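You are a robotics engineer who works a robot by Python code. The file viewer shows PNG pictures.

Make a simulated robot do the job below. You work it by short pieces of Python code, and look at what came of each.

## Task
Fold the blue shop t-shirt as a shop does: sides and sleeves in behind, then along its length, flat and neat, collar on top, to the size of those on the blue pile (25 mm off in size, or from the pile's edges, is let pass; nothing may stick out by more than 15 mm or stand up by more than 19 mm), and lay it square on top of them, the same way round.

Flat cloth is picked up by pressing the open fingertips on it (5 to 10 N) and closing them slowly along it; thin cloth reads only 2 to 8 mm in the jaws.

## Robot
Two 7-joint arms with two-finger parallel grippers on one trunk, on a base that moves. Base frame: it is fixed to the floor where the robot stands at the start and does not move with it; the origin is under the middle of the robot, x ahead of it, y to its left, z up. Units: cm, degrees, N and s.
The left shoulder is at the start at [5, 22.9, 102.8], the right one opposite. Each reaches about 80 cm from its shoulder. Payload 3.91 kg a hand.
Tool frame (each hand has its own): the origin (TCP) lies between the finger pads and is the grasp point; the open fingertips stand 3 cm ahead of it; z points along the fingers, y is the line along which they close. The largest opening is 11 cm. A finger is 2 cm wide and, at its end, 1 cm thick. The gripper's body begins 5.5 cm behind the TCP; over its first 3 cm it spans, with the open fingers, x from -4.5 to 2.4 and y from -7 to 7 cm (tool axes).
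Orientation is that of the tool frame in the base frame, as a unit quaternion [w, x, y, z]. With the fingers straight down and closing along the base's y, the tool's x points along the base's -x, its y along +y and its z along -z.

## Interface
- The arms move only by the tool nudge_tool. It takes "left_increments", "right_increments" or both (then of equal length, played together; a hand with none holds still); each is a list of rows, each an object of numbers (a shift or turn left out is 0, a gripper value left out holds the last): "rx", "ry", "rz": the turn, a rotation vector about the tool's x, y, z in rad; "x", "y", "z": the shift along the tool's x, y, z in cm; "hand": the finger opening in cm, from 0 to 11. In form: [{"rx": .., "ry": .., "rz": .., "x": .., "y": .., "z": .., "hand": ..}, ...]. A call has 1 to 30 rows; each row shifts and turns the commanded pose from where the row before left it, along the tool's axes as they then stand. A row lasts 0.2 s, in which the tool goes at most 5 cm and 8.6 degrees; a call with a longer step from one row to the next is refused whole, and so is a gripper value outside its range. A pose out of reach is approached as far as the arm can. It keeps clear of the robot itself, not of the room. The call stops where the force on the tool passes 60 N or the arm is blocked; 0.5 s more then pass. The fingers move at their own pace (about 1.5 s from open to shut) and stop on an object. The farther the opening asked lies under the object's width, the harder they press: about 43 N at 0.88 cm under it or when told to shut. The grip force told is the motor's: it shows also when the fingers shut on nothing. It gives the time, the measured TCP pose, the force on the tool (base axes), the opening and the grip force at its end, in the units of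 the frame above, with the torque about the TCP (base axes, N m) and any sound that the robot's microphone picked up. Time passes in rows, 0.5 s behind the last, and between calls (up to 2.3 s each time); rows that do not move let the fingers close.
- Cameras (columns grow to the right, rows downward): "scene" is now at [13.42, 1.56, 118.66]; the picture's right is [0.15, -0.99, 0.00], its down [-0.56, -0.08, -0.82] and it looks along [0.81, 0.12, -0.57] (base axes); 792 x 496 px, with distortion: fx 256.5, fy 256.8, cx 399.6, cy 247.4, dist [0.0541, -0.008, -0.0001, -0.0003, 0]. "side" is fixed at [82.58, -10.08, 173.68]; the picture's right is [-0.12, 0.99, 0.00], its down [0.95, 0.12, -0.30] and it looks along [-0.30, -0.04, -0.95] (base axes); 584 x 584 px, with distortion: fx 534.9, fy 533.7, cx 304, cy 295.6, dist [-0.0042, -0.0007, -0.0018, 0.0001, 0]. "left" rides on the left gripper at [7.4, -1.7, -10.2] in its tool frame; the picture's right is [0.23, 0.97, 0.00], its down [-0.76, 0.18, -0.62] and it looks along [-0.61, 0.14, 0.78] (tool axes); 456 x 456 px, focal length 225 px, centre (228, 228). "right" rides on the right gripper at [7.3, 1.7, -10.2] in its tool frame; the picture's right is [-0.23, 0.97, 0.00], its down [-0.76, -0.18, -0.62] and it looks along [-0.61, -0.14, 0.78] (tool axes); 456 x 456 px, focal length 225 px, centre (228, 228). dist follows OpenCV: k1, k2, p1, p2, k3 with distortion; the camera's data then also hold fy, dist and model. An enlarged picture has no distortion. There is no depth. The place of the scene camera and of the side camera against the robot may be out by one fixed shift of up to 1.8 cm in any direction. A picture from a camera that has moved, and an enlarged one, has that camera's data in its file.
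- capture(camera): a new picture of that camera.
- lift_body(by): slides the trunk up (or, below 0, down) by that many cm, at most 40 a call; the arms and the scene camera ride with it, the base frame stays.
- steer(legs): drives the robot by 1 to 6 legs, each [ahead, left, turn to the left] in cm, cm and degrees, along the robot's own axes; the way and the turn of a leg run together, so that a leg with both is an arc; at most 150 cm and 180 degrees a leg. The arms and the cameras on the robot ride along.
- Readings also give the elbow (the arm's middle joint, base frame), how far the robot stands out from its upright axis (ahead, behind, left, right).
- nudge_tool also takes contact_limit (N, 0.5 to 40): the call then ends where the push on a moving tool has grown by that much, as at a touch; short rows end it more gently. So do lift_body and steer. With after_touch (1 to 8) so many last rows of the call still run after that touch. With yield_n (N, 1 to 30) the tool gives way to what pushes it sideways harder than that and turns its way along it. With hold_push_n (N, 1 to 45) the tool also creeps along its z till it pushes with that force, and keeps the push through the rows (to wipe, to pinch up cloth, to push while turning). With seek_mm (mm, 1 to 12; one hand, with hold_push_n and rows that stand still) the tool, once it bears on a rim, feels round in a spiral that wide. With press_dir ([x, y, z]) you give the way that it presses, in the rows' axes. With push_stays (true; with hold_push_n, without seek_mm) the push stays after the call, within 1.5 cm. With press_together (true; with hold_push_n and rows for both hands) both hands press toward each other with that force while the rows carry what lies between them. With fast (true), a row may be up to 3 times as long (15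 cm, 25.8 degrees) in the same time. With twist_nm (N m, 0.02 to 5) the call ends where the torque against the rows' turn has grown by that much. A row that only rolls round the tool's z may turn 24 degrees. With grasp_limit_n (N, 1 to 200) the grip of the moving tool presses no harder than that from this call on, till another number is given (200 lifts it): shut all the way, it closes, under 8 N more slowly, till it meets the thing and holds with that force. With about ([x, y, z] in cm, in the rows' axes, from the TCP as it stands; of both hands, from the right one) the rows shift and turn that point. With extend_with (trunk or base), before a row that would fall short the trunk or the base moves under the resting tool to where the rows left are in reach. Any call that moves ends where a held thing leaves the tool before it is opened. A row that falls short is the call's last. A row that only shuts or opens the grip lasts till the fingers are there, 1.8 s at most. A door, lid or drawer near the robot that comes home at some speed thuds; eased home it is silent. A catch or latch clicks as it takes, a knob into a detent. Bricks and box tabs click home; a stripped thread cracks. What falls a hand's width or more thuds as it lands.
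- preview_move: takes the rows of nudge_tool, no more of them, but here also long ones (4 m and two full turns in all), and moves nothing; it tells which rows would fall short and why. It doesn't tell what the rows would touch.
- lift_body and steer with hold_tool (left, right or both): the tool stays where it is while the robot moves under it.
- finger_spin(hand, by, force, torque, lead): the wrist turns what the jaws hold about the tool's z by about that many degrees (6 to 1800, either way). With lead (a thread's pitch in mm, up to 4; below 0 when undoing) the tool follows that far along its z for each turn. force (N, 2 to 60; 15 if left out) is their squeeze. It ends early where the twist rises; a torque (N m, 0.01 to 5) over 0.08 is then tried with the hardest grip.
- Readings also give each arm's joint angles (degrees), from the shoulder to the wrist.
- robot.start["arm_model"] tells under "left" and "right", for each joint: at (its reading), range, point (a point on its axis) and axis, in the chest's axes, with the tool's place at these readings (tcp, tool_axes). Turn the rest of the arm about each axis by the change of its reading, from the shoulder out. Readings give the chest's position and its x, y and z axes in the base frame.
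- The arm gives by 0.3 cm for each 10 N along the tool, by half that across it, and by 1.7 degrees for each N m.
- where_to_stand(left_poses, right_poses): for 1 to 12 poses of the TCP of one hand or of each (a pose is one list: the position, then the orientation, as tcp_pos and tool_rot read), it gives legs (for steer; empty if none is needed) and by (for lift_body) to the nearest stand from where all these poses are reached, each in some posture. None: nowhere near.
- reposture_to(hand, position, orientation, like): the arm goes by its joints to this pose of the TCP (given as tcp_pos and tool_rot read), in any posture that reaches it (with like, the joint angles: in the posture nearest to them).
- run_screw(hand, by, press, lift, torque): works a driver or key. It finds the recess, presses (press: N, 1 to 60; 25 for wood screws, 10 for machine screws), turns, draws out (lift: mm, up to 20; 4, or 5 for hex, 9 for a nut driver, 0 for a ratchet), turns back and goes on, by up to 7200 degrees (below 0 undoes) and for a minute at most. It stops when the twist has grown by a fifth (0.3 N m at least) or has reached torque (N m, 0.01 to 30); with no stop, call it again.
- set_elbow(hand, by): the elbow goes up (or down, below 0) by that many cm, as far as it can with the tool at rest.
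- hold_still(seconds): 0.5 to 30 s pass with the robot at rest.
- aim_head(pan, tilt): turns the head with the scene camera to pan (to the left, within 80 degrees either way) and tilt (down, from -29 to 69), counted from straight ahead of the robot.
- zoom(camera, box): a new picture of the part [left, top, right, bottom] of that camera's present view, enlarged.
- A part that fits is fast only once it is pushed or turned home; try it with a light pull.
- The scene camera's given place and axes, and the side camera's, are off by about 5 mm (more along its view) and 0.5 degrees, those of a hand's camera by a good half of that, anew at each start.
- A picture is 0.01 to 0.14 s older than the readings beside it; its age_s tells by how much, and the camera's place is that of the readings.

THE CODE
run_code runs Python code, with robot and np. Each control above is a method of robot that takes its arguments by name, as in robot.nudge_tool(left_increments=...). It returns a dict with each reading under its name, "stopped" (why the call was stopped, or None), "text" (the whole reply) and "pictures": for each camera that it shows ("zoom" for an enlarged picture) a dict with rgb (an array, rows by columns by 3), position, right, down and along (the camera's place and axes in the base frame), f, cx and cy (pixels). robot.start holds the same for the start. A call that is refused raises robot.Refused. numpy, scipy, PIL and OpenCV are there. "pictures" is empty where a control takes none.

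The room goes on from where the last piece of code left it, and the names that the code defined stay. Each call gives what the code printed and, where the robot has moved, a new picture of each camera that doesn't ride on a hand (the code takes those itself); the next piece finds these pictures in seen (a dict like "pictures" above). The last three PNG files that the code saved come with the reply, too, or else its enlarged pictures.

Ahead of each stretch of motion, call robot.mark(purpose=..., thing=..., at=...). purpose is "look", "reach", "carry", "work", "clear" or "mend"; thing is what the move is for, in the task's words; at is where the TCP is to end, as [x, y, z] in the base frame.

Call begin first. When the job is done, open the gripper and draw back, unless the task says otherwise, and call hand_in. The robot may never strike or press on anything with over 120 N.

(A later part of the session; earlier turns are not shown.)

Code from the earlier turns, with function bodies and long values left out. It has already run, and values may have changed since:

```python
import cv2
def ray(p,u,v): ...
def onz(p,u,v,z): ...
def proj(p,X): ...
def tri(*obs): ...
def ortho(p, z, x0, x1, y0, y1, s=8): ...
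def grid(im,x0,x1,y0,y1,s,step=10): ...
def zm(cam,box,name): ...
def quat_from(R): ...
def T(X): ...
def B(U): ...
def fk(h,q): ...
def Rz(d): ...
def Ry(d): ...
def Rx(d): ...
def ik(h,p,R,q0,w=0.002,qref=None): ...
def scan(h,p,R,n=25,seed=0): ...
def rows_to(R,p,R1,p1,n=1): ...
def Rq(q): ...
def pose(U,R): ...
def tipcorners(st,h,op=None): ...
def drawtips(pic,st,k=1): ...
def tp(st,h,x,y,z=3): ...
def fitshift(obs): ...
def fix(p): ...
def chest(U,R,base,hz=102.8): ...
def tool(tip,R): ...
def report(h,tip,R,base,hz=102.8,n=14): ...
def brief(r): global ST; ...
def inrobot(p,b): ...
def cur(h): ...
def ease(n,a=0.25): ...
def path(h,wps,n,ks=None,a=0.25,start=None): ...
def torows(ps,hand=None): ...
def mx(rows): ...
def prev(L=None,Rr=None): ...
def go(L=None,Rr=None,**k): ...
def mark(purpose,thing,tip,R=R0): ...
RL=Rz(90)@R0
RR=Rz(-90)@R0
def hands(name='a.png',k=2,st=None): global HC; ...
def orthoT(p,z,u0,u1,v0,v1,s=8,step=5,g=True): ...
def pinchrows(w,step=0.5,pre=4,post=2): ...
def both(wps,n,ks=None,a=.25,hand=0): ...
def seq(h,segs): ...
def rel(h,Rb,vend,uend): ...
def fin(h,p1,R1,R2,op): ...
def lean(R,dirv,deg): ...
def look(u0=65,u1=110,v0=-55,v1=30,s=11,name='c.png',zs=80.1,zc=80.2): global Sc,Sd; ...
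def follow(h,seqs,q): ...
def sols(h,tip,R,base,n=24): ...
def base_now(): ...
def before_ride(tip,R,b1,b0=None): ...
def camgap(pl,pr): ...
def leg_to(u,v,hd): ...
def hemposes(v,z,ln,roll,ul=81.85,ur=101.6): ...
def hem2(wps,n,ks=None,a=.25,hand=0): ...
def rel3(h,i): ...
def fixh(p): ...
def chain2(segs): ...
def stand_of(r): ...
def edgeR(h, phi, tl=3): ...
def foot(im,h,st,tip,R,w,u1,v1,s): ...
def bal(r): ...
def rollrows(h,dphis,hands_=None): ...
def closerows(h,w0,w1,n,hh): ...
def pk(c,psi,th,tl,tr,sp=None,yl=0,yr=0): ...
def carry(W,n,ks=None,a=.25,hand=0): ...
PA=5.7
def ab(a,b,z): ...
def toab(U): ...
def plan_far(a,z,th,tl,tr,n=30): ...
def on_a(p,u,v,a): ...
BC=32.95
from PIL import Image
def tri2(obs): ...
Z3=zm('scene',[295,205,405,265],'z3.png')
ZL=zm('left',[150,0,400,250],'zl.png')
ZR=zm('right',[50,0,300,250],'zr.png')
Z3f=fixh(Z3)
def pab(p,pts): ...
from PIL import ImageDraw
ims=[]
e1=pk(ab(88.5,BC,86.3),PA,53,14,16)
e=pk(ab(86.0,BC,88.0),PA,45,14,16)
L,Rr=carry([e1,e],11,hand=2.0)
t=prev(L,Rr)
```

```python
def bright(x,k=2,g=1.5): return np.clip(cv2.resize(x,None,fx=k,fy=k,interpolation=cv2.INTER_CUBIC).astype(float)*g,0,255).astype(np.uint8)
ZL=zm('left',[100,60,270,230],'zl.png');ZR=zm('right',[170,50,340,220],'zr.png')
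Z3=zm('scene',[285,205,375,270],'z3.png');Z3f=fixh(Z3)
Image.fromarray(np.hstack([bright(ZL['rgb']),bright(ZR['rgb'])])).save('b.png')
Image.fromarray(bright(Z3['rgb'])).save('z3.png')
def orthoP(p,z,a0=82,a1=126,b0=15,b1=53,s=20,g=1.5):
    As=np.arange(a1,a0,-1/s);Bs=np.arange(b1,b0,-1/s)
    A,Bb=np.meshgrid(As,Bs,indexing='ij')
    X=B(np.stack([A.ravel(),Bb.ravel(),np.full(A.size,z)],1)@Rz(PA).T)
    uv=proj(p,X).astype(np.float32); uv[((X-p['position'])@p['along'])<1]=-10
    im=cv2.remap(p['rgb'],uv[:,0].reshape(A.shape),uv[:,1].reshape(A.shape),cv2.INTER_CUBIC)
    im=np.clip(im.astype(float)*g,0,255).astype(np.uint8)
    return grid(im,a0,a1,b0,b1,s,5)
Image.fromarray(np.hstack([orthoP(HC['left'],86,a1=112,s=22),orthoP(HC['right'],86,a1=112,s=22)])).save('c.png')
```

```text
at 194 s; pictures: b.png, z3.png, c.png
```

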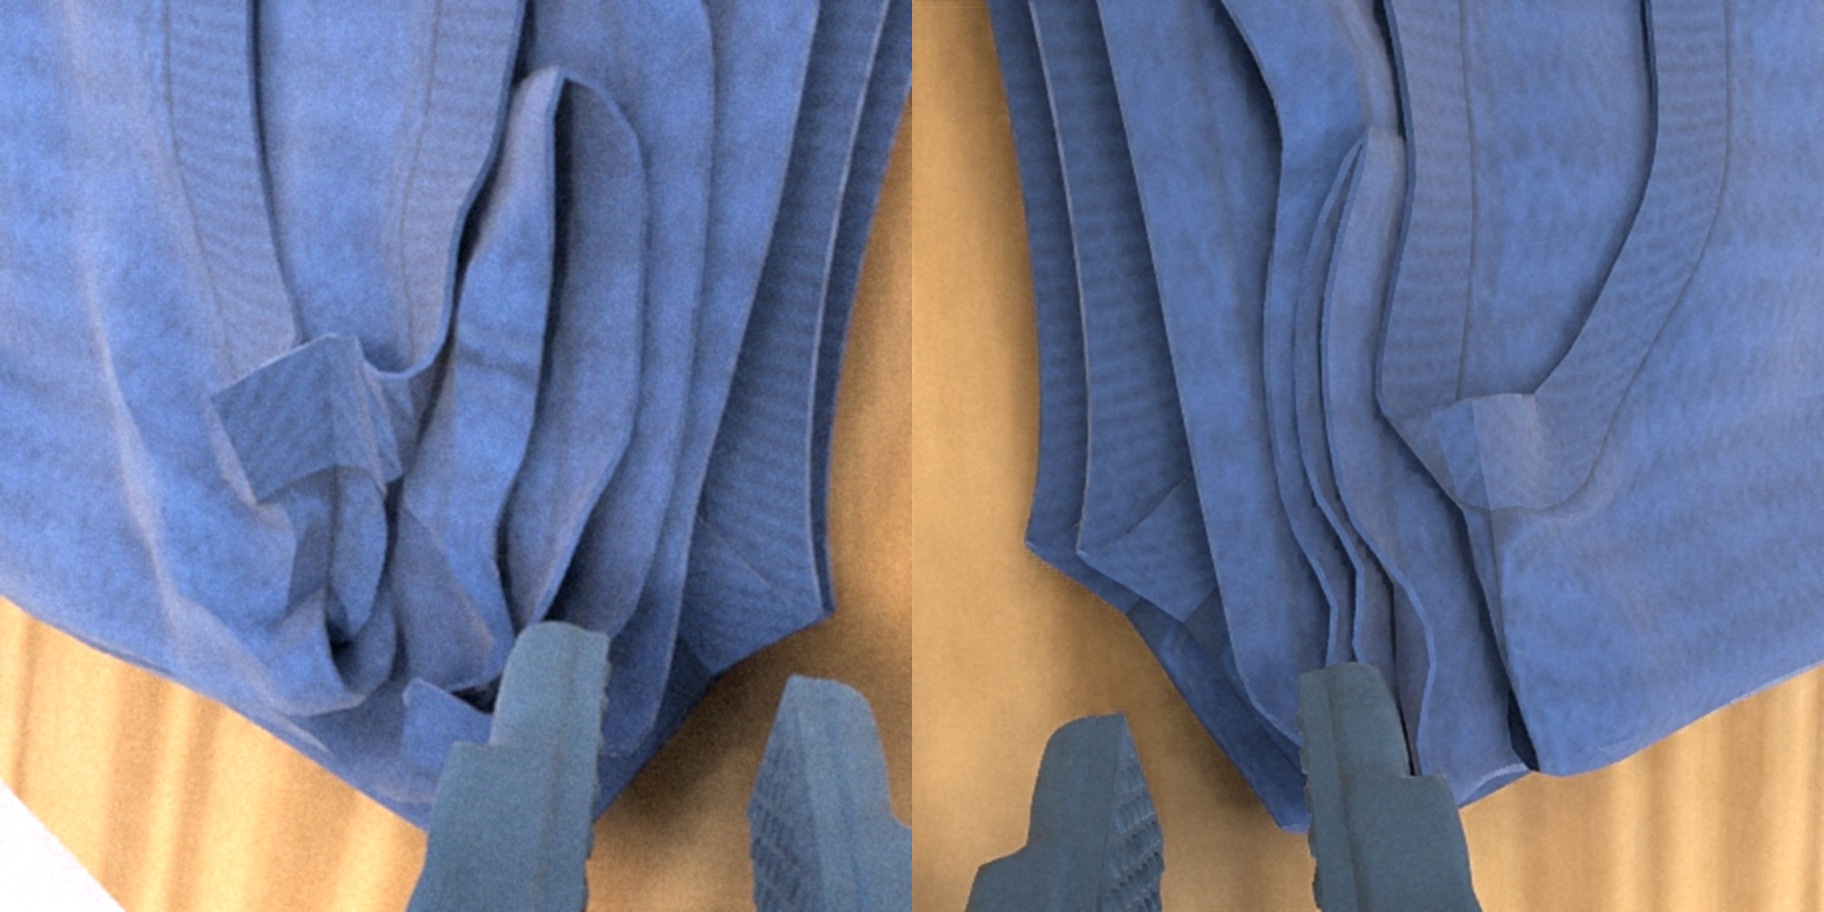

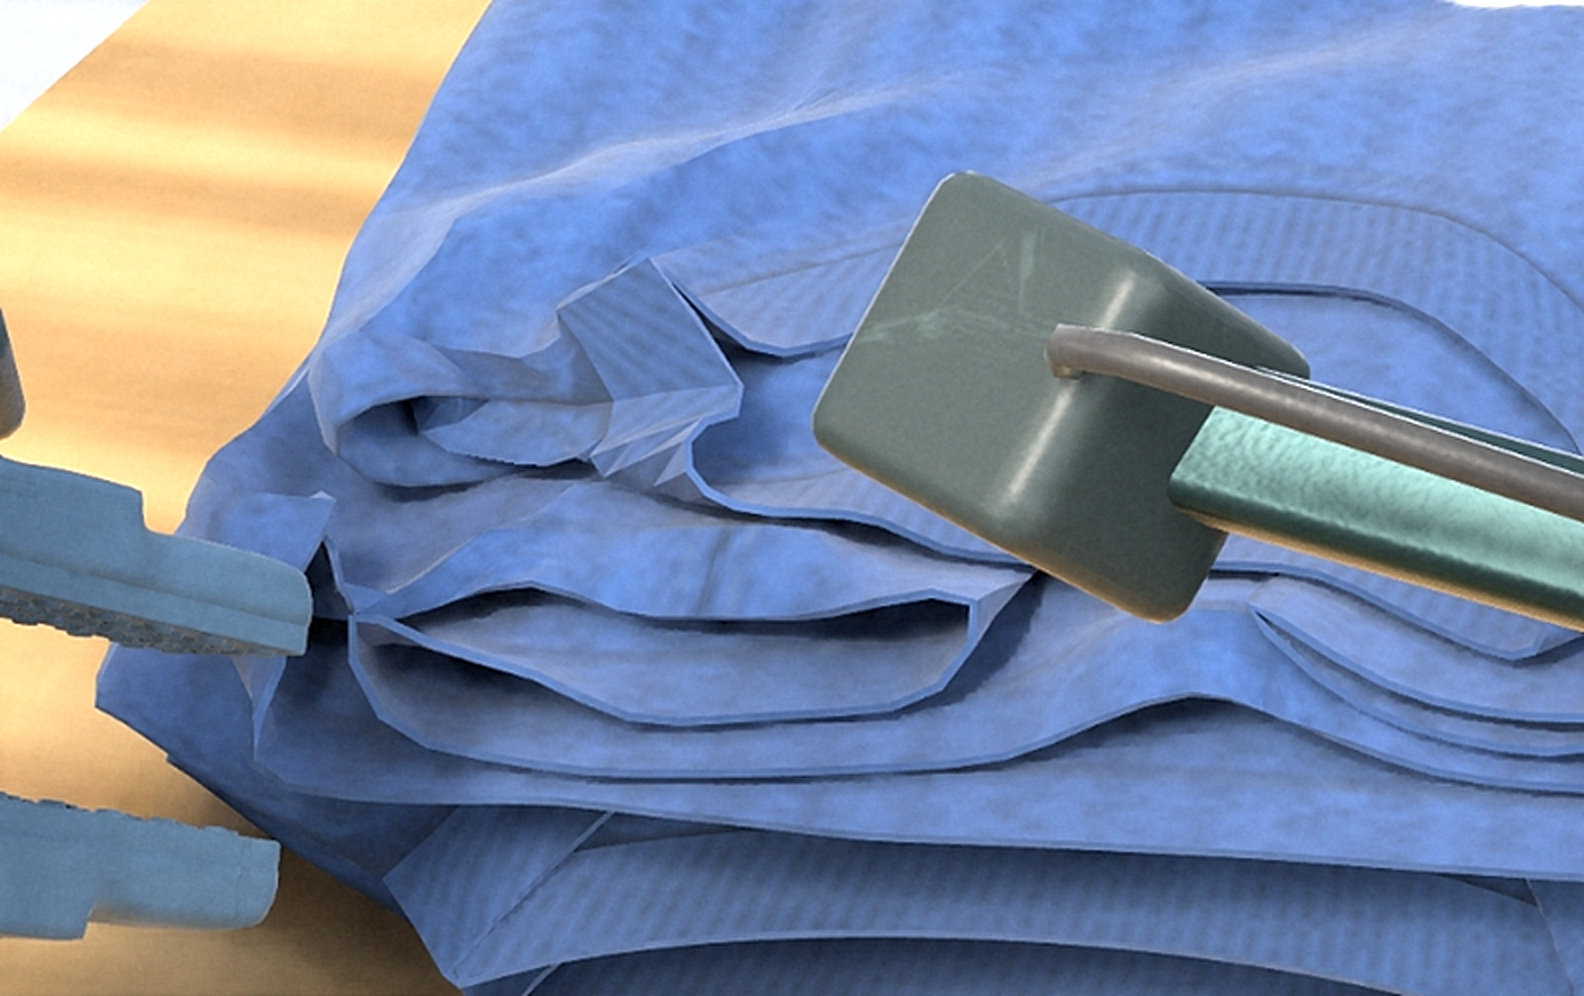

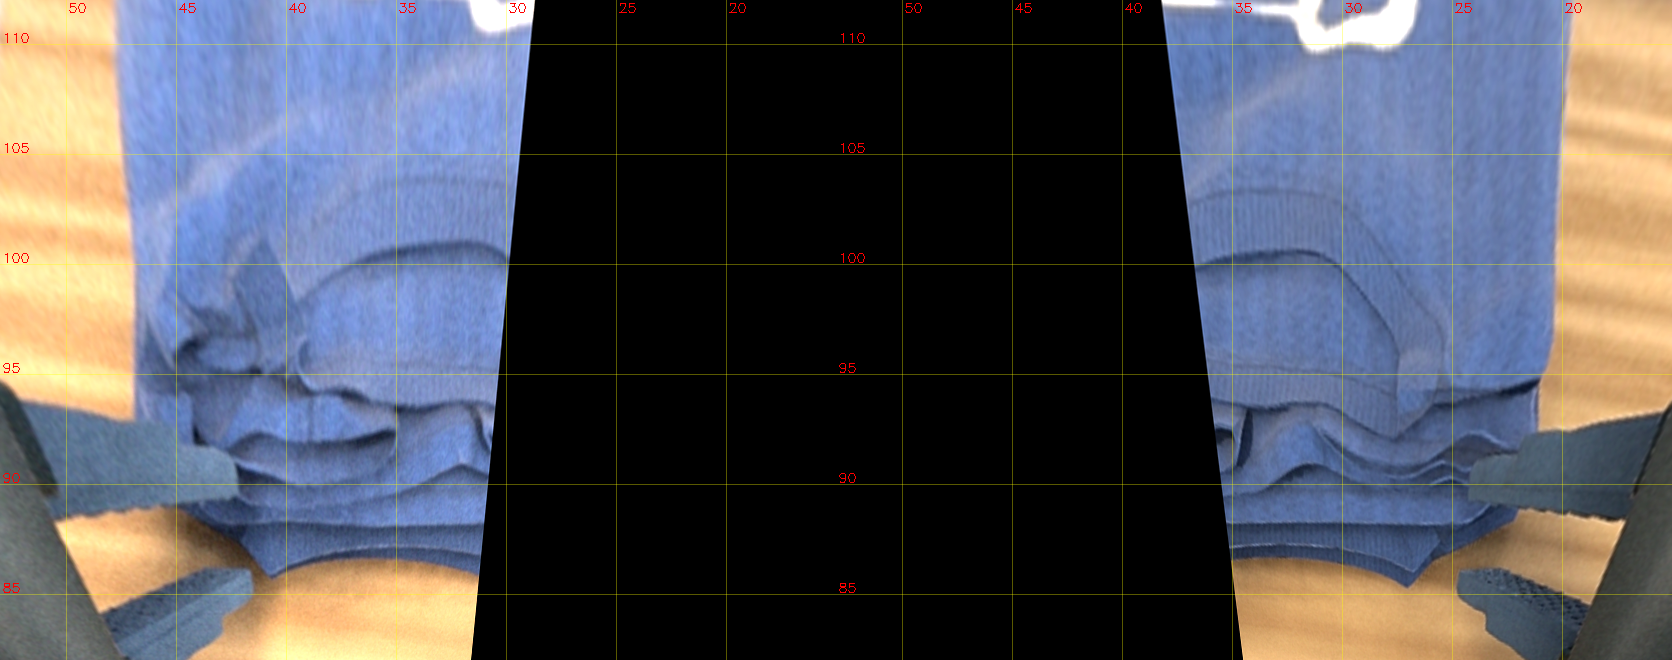

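```python
for nm,a_,b_ in [('tip',(650,258),(212,398)),('band out',(558,312),(257,503)),('band in',(742,388),(355,337)),('m',(612,400),(335,466)),('base',(590,460),(402,472)),('loop',(335,450),(345,700)),('hemloop top',(325,495),(410,682)),('hem inner',(975,600),(560,75)),('pile tip',(457,985),(820,618)),('pile band',(385,880),(712,675)),('seam',(410,400),(328,610))]:
    print(nm,tri2([(Z3f,a_[0]/2,a_[1]/2),(ZL,b_[0]/2,b_[1]/2)]))
print(toab(T(ZL['position'])),toab(T(ZR['position'])))
for nm,(x,y) in dict(tipR=(1380,408),bulge=(1475,397),shc=(1540,772),shm=(1492,512),hemtop=(1432,665),hemtop2=(1335,470),piletip=(1078,553),hemc=(1290,745)).items():
    print(nm,[np.round(toab(T(onz(ZR,(x-912)/2,y/2,z))),1).tolist() for z in (82.5,84,85,86,87)])
# stereo of the two hand cameras over the middle
def ncc_depth(a,b,zs=np.arange(81,91,.1),w=1.2):
    out=[]
    for z in zs:
        g=np.arange(-w,w,.08);A,Bb=np.meshgrid(a+g,b+g,indexing='ij')
        X=B(np.stack([A.ravel(),Bb.ravel(),np.full(A.size,z)],1)@Rz(PA).T);v=[]
        for c in('left','right'):
            uv=proj(HC[c],X).astype(np.float32)
            im=cv2.remap(HC[c]['rgb'].astype(np.float32).mean(2),uv[:,:1],uv[:,1:],cv2.INTER_LINEAR).ravel();im=im-im.mean();v.append(im/np.linalg.norm(im))
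        out.append(v[0]@v[1])
    i=int(np.argmax(out));return round(float(zs[i]),1),round(float(out[i]),2)
for a in (89,91,93,95,99,101,108,113):print(a,[ncc_depth(a,b) for b in (32,33,34,35)])
```

```text
tip ([94.8, 40.2, 89.4], [0.2, 0.2])
band out ([94.7, 41.7, 88.5], [0.24, 0.24])
band in ([94.2, 39.0, 87.6], [0.08, 0.08])
m ([94.3, 40.9, 87.4], [0.27, 0.27])
base ([92.9, 40.7, 87.3], [0.17, 0.17])
loop ([93.4, 44.6, 87.2], [0.45, 0.45])
hemloop top ([91.2, 43.5, 87.8], [0.28, 0.28])
hem inner ([91.7, 35.1, 86.4], [0.23, 0.23])
pile tip ([88.3, 41.8, 81.8], [0.26, 0.26])
pile band ([89.9, 43.3, 82.2], [0.31, 0.31])
seam ([92.3, 42.7, 88.7], [0.27, 0.27])
[76.98 38.23 99.61] [76.82 27.35 99.56]
tipR [[96.1, 27.7, 82.5], [94.4, 27.7, 84.0], [93.2, 27.6, 85.0], [92.1, 27.6, 86.0], [91.0, 27.6, 87.0]]
bulge [[99.0, 27.5, 82.5], [97.0, 27.5, 84.0], [95.7, 27.5, 85.0], [94.4, 27.5, 86.0], [93.1, 27.5, 87.0]]
shc [[99.5, 19.3, 82.5], [97.5, 20.0, 84.0], [96.2, 20.4, 85.0], [94.9, 20.9, 86.0], [93.5, 21.4, 87.0]]
shm [[99.0, 25.2, 82.5], [97.1, 25.4, 84.0], [95.8, 25.5, 85.0], [94.5, 25.6, 86.0], [93.2, 25.8, 87.0]]
hemtop [[96.4, 22.6, 82.5], [94.7, 23.0, 84.0], [93.5, 23.3, 85.0], [92.4, 23.6, 86.0], [91.2, 23.9, 87.0]]
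hemtop2 [[94.5, 26.8, 82.5], [93.0, 26.9, 84.0], [92.0, 26.9, 85.0], [90.9, 26.9, 86.0], [89.9, 27.0, 87.0]]
piletip [[88.4, 26.6, 82.5], [87.4, 26.7, 84.0], [86.7, 26.7, 85.0], [86.0, 26.8, 86.0], [85.4, 26.8, 87.0]]
hemc [[92.1, 22.3, 82.5], [90.7, 22.7, 84.0], [89.8, 23.0, 85.0], [88.9, 23.3, 86.0], [88.0, 23.6, 87.0]]
code86:14: RuntimeWarning: invalid value encountered in divide
  im=cv2.remap(HC[c]['rgb'].astype(np.float32).mean(2),uv[:,:1],uv[:,1:],cv2.INTER_LINEAR).ravel();im=im-im.mean();v.append(im/np.linalg.norm(im))
89 [(81.7, 0.98), (81.8, 0.97), (81.6, 0.98), (89.7, nan)]
91 [(85.4, 0.84), (85.4, 0.89), (85.2, 0.87), (90.2, nan)]
93 [(82.0, 0.69), (85.5, 0.94), (84.7, 0.77), (90.7, nan)]
95 [(85.7, 0.87), (85.3, 0.97), (85.3, 0.96), (85.3, 0.93)]
99 [(86.2, 0.89), (86.2, 0.9), (86.1, 0.89), (86.0, 0.85)]
101 [(85.1, 0.87), (85.1, 0.93), (85.0, 0.95), (84.9, 0.96)]
108 [(87.0, 0.64), (81.0, 0.89), (81.0, 0.92), (82.2, 0.85)]
113 [(86.1, 0.76), (84.1, 0.86), (84.2, 0.84), (84.1, 0.64)]
at 194 s; pictures: none, as the robot has not moved
```

```python
def pL(a,b,z,th=0,toe=10,yaw=0): return (ab(a,b,z),Rz(PA+yaw)@Ry(-th)@Rx(-toe)@RL)
def pR(a,b,z,th=0,toe=10,yaw=0): return (ab(a,b,z),Rz(PA+yaw)@Ry(-th)@Rx(toe)@RR)
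W=[(pL(89.5,42.1,92.0,24,12),pR(90.5,24,90.6,24,12)),(pL(94.6,42.3,91.2,4,10),pR(95.7,24.0,88.8,4,10))]
pl_=path('left',[w[0] for w in W],12,[0,.5,1]);pr_=path('right',[w[1] for w in W],12,[0,.5,1])
print(camgap(pl_,pr_))
L=torows(pl_,4.4);Rr=torows(pr_,3.4)
t=prev(L,Rr)
if 'every row' in t:
    mark('reach','shoulders of the blue t-shirt, to draw them flat',W[-1][1][0],W[-1][1][1])
    r=go(L,Rr)
    hands()
    Z=zm('scene',[260,150,460,300],'z.png')
```

```text
[9.4 9.4 9.2 8.9 8.6 8.3 8.  7.8 7.6 7.5 7.4 7.4 7.4]
L 12 (np.float64(1.53), np.float64(4.7))
R 12 (np.float64(1.44), np.float64(4.8))
every row is in reach
t 197.3 stopped: None | base u,v,head 36.7 21.6 11.8 chest z 102.9 out [64.0, 30.0, 44.0, 32.0]
  left tip [89.93, 51.53, 91.26] z-ax [0.08, -0.16, -0.98] y-ax [-0.99, -0.1, -0.07] open 4.45 grip 0.1 F [0.1, -0.6, 0.1] elbow [60.0, 64.0, 111.0] q [106.8, 31.3, -101.4, 65.7, -68.9, 85.9, -63.2]
  right tip [92.76, 33.39, 88.79] z-ax [0.05, 0.18, -0.98] y-ax [0.99, 0.1, 0.07] open 3.43 grip 0.0 F [0.5, -0.1, 0.1] elbow [77.0, 4.0, 106.0] q [95.5, 8.5, -84.5, 60.3, -86.7, 87.7, -32.1]
  >> left joints allow a turn about the tool's z of: [110.0, -250.0] | right joints allow a turn about the tool's z of: [200.0, -140.0] | stops so far: 2
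at 197 s; pictures: scene, side, a.png, z.png
```

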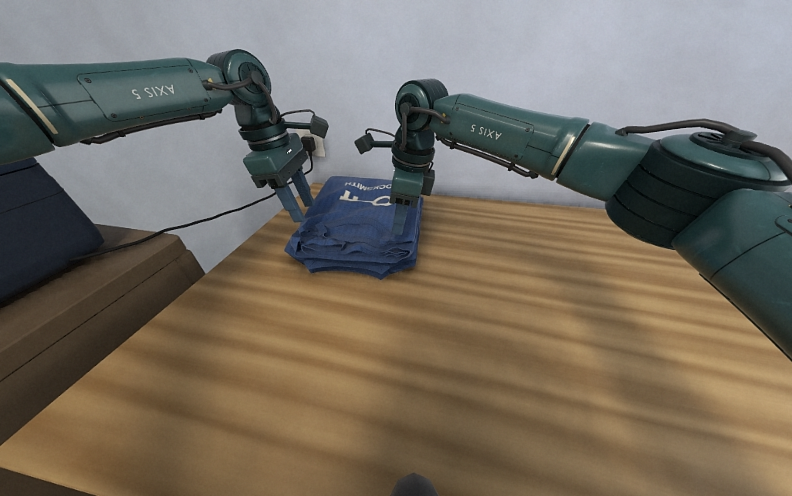

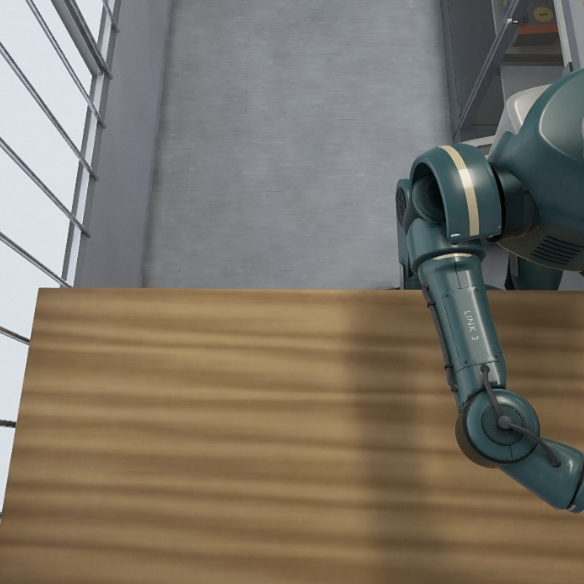

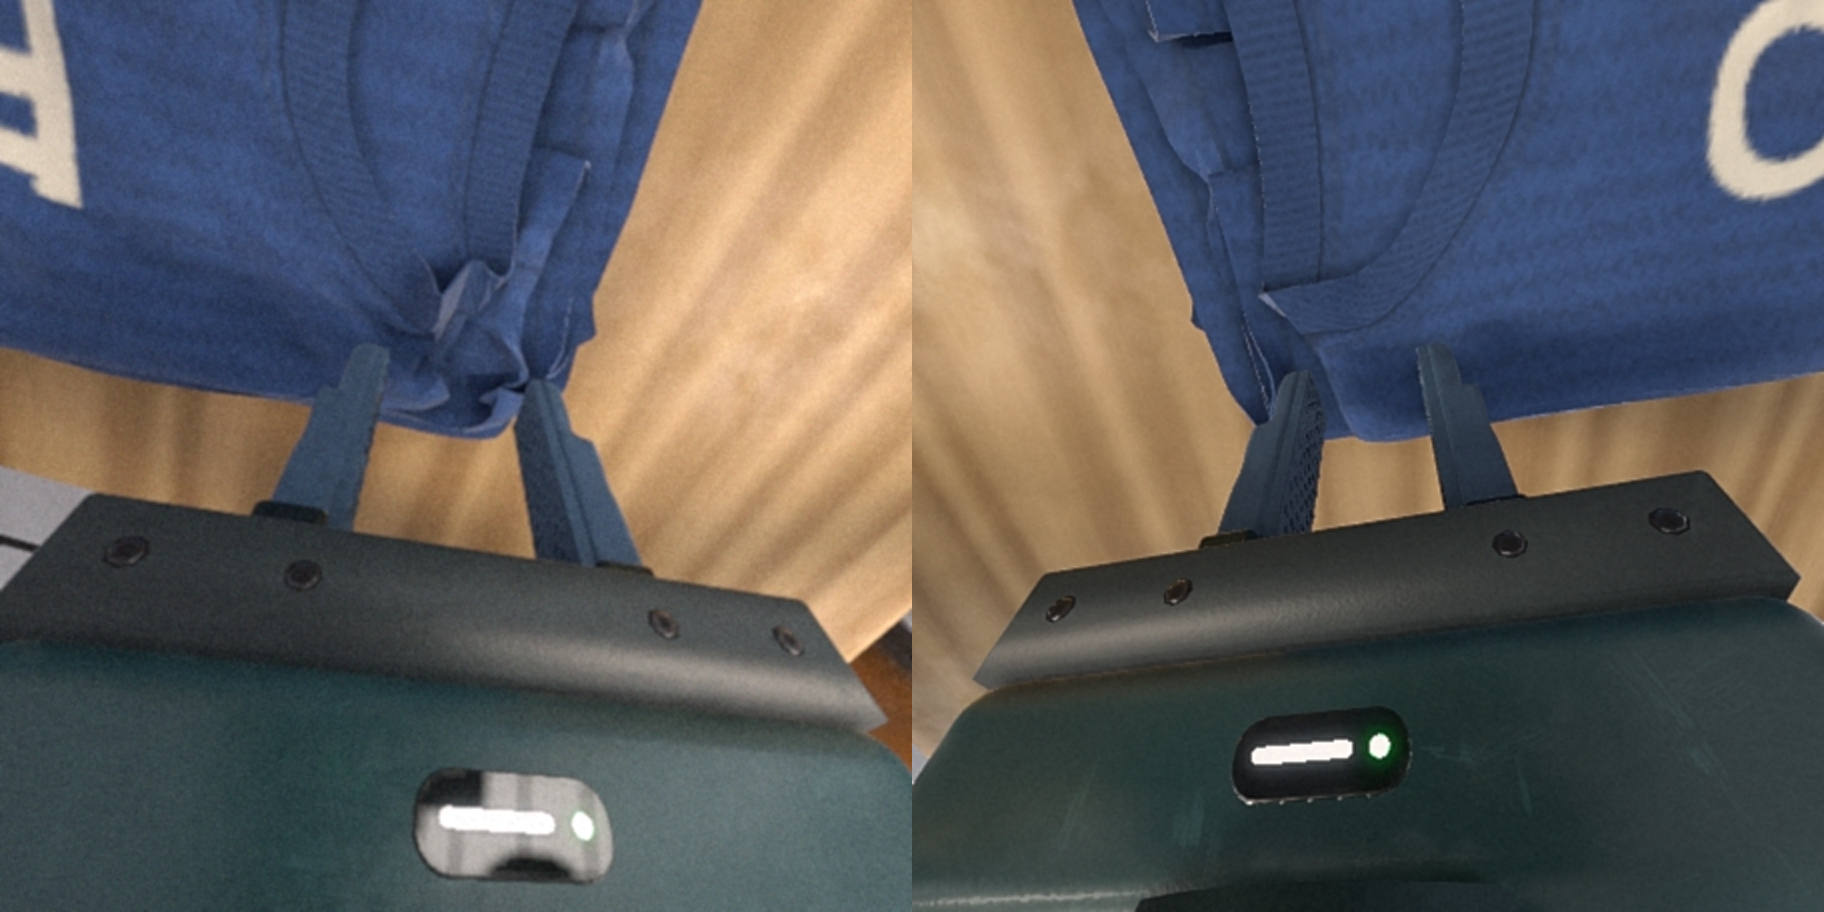

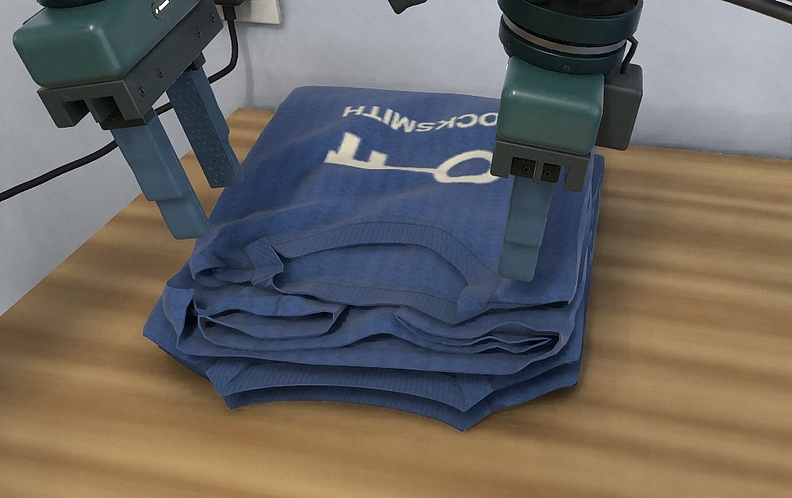

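```python
ZL0,ZR0,Z3f0=ZL,ZR,Z3f
ZL=zm('left',[150,70,320,240],'zl.png');ZR=zm('right',[110,70,280,240],'zr.png')
Z3=zm('scene',[280,205,425,285],'z3.png');Z3f=fixh(Z3)
Image.fromarray(np.hstack([bright(ZL['rgb']),bright(ZR['rgb'])])).save('b.png')
Image.fromarray(bright(Z3['rgb'])).save('z3.png')
Image.fromarray(np.hstack([orthoP(HC['left'],86,a1=112,s=22),orthoP(HC['right'],86,a1=112,s=22)])).save('c.png')
print(toab(T(ZL['position'])),toab(T(ZR['position'])))
```

```text
[ 95.47  37.51 105.63] [ 96.34  29.03 103.08]
at 197 s; pictures: b.png, z3.png, c.png
```

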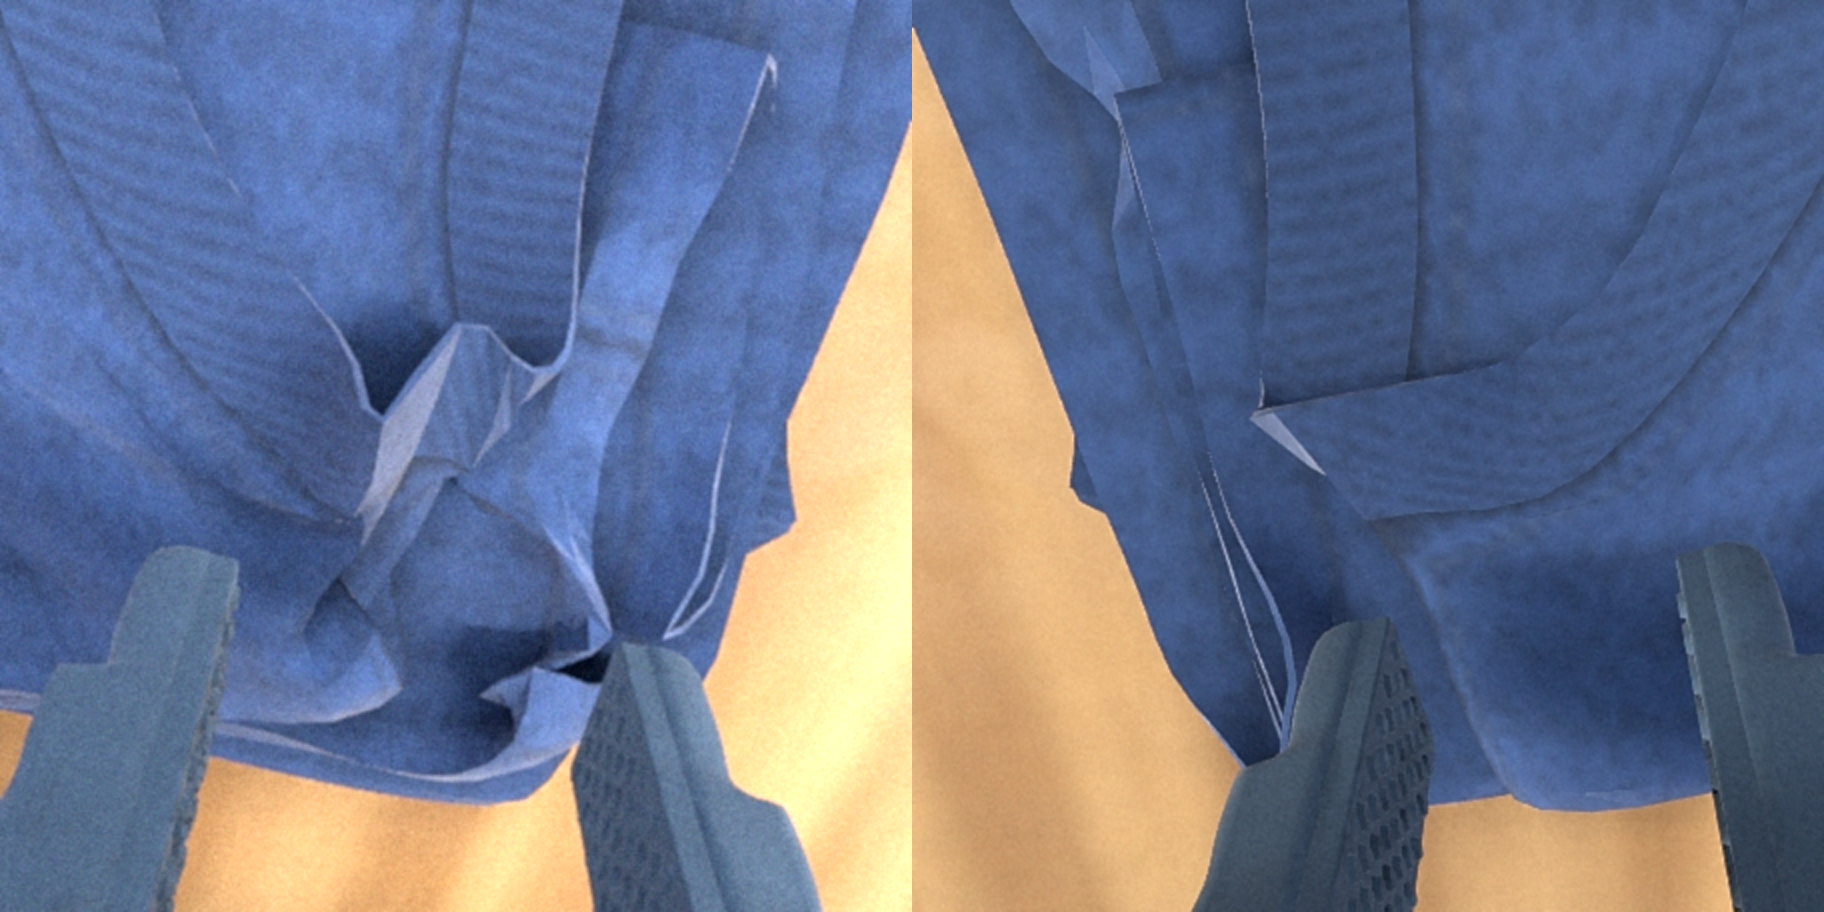

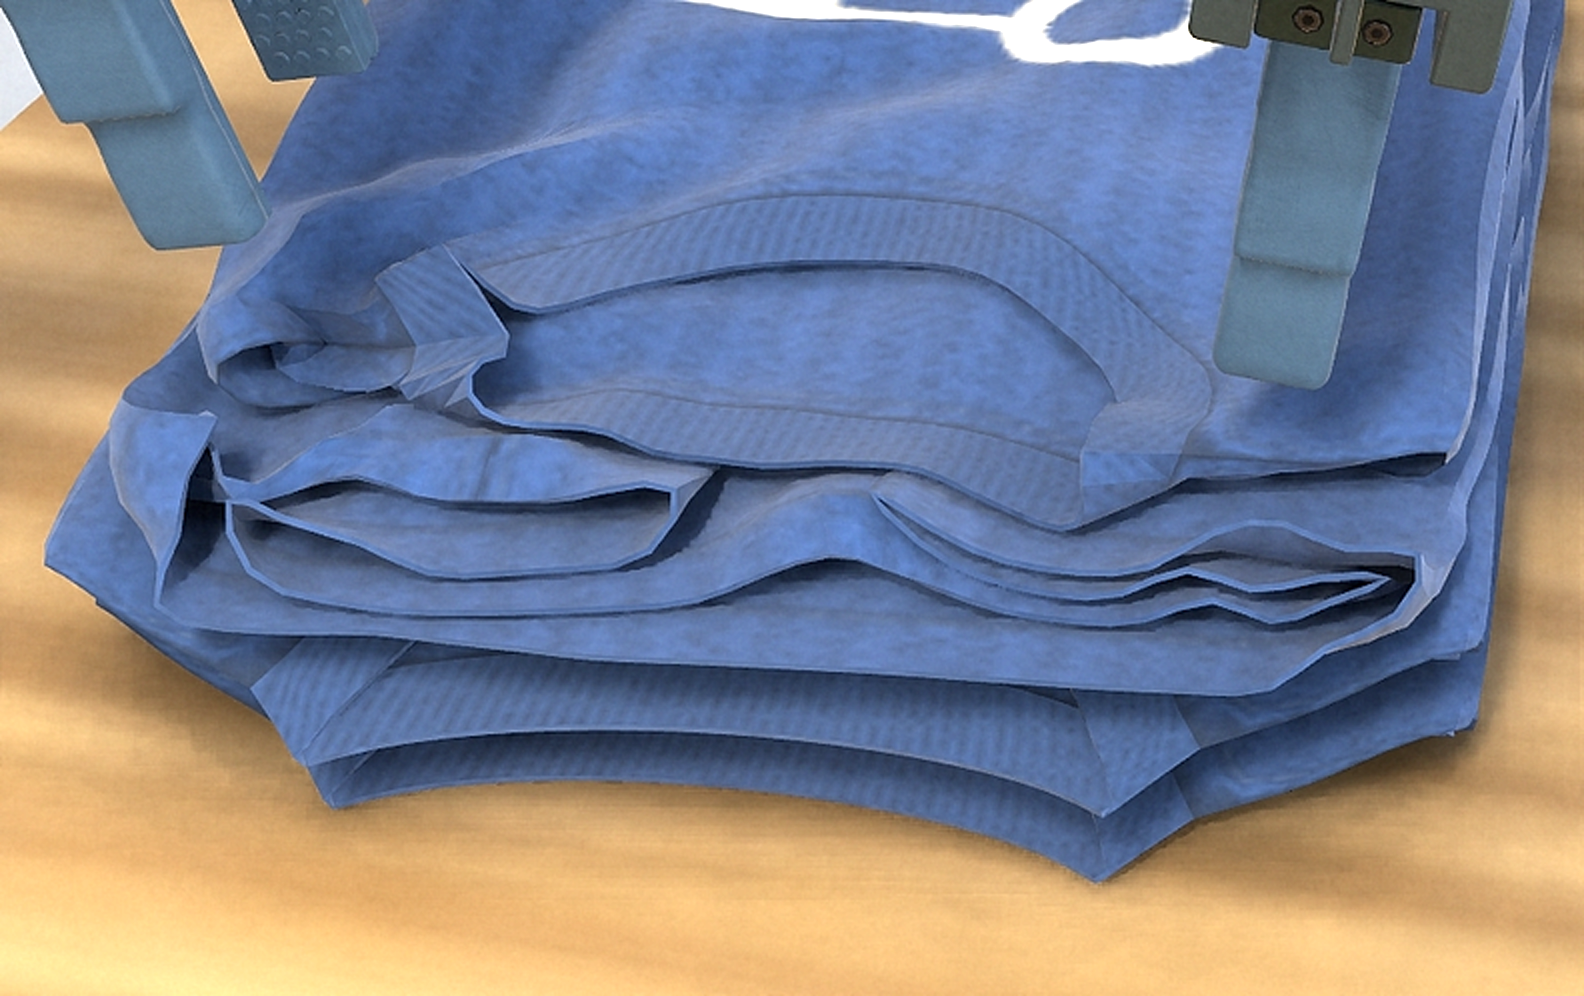

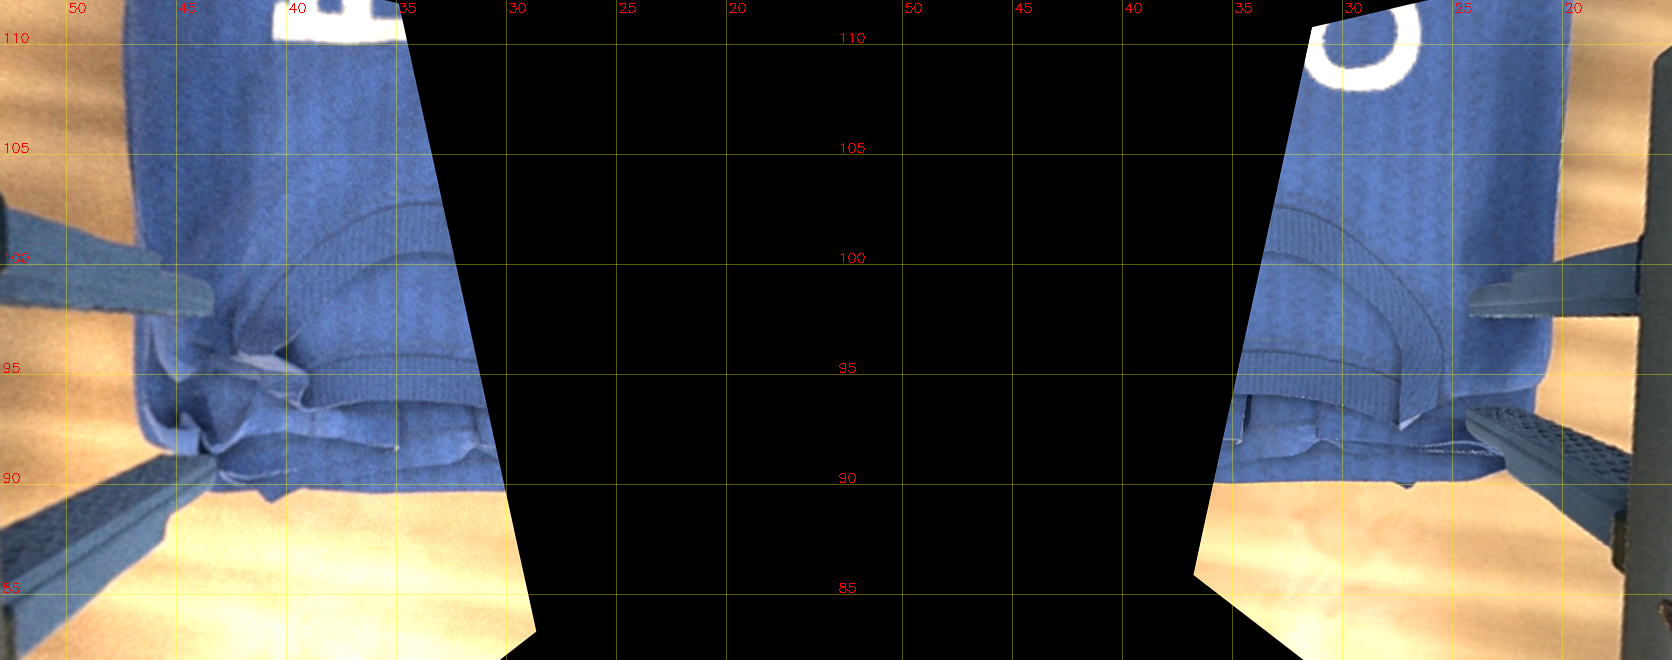

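```python
def o(p,x,y,off=0): return (p,(x-off)/2,y/2)
F={'R tip':[o(ZR,1253,412,912),o(ZR0,1380,408,912),o(Z3f,1068,528)],
'R corner':[o(ZR,1515,797,912),o(ZR0,1540,772,912),o(Z3f,1445,455)],
'R band out':[o(ZR,1367,518,912),o(Z3f,1187,478)],
'L tip':[o(ZL,382,418),o(ZL0,212,398),o(Z3f,450,245)],
'L band out':[o(ZL,358,515),o(ZL0,257,503),o(Z3f,378,275)],
'L band in':[o(ZL,460,325),o(ZL0,355,337),o(Z3f,507,333)],
'L base':[o(ZL,470,468),o(ZL0,402,472),o(Z3f,397,385)],
'L corner':[o(ZL,400,690),o(Z3f,220,385)],
'hem loop':[o(ZL,480,695),o(ZL0,410,682),o(Z3f,208,410)],
'hem knot':[o(ZL,610,635),o(Z3f,230,500)],
'hem inner':[o(ZL,772,57),o(ZL0,560,75),o(Z3f,670,490)],
'pile tip L':[o(ZL,793,520),o(ZL0,820,618),o(Z3f,305,765)],
'pile tip R':[o(ZR,1070,487,912),o(ZR0,1078,553,912),o(Z3f,1103,815)],
'key':[o(HC['left'],80,207),(fixh(Z),324,162)],
'ring':[o(HC['right'],1760,199,912),(fixh(Z),503,168)]}
for k,v in F.items(): print(k,tri2(v),tri2(v[:2])[0] if len(v)>2 else '')
for nm,(x,y,zs) in dict(pshL=(47,565,(81.5,82,82.5)),pshR=(1478,648,(81.5,82,82.5)),pshRlow=(1472,727,(80.3,80.6)),tiplowR=(1100,882,(80.3,80.6)),tiplowL=(335,807,(80.3,80.6)),hem=(900,678,(82,82.5,83))).items():
    print(nm,[np.round(toab(T(onz(Z3f,x/2,y/2,z))),1).tolist() for z in zs])
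for h in('left','right'):
    p,R=cur(h);print(h,np.round(toab(p),2))
```

```text
R tip ([92.4, 27.6, 85.5], [0.29, 0.18, 0.38]) [92.5, 27.5, 85.7]
R corner ([94.6, 21.0, 86.0], [0.02, 0.16, 0.15]) [94.6, 21.1, 86.2]
R band out ([93.5, 25.8, 85.7], [0.11, 0.11]) 
L tip ([95.7, 40.3, 88.8], [0.13, 0.24, 0.27]) [95.8, 40.3, 89.0]
L band out ([95.8, 41.9, 87.9], [0.17, 0.19, 0.26]) [95.9, 41.8, 88.1]
L band in ([94.9, 39.1, 87.2], [0.13, 0.09, 0.21]) [95.0, 39.0, 87.1]
L base ([94.2, 41.1, 86.4], [0.13, 0.23, 0.34]) [94.4, 41.0, 86.4]
L corner ([94.6, 45.2, 85.6], [0.11, 0.11]) 
hem loop ([93.2, 44.5, 86.3], [0.08, 0.37, 0.35]) [93.3, 44.4, 86.5]
hem knot ([91.2, 43.5, 85.5], [0.2, 0.2]) 
hem inner ([91.7, 35.1, 86.4], [0.15, 0.23, 0.3]) [91.8, 35.1, 86.6]
pile tip L ([87.9, 41.5, 82.3], [0.18, 0.28, 0.3]) [88.0, 41.4, 82.6]
pile tip R ([88.3, 26.6, 82.1], [0.07, 0.27, 0.28]) [88.4, 26.6, 82.5]
key ([109.4, 40.7, 86.9], [0.29, 0.29]) 
ring ([108.6, 26.8, 87.6], [0.12, 0.12]) 
pshL [[93.6, 49.6, 81.5], [93.0, 49.2, 82.0], [92.4, 48.8, 82.5]]
pshR [[94.1, 20.3, 81.5], [93.5, 20.2, 82.0], [92.9, 20.2, 82.5]]
pshRlow [[93.1, 20.3, 80.3], [92.8, 20.3, 80.6]]
tiplowR [[88.1, 26.9, 80.3], [87.8, 26.8, 80.6]]
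tiplowL [[88.5, 41.8, 80.3], [88.2, 41.6, 80.6]]
hem [[91.4, 31.3, 82.0], [90.9, 31.1, 82.5], [90.3, 30.9, 83.0]]
left [94.6  42.34 91.26]
right [95.62 24.01 88.79]
at 197 s; pictures: none, as the robot has not moved
```

```python
eL=pL(95.2,42.0,85.9,2,10);eR=pR(95.4,24.0,85.0,2,10)
L=torows(path('left',[eL],8),4.0);Rr=torows(path('right',[eR],8),3.4)
t=prev(L,Rr)
if 'every row' in t:
    mark('reach','shoulders of the blue t-shirt, to draw them flat',*eR)
    r=go(L,Rr,contact_limit=6)
    hands()
    Z=zm('scene',[280,205,425,285],'z.png')
```

```text
L 8 (np.float64(0.9), np.float64(0.3))
R 8 (np.float64(0.63), np.float64(0.4))
every row is in reach
t 200.0 stopped: None | base u,v,head 36.7 21.6 11.8 chest z 102.77 out [65.0, 30.0, 44.0, 32.0]
  left tip [90.55, 51.23, 85.95] z-ax [0.06, -0.17, -0.98] y-ax [-0.99, -0.11, -0.04] open 4.06 grip 0.0 F [0.1, -0.7, 0.5] elbow [61.0, 64.0, 108.0] q [102.5, 29.8, -104.2, 64.1, -68.8, 81.3, -64.0]
  right tip [92.61, 33.32, 85.19] z-ax [0.02, 0.18, -0.98] y-ax [1.0, 0.09, 0.03] open 3.43 grip 0.2 F [1.0, -0.3, 4.3] elbow [77.0, 4.0, 104.0] q [92.1, 8.6, -85.4, 59.7, -86.9, 85.7, -32.4]
  >> left joints allow a turn about the tool's z of: [110.0, -250.0] | right joints allow a turn about the tool's z of: [200.0, -140.0] | stops so far: 2
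at 200 s; pictures: scene, side, a.png, z.png
```

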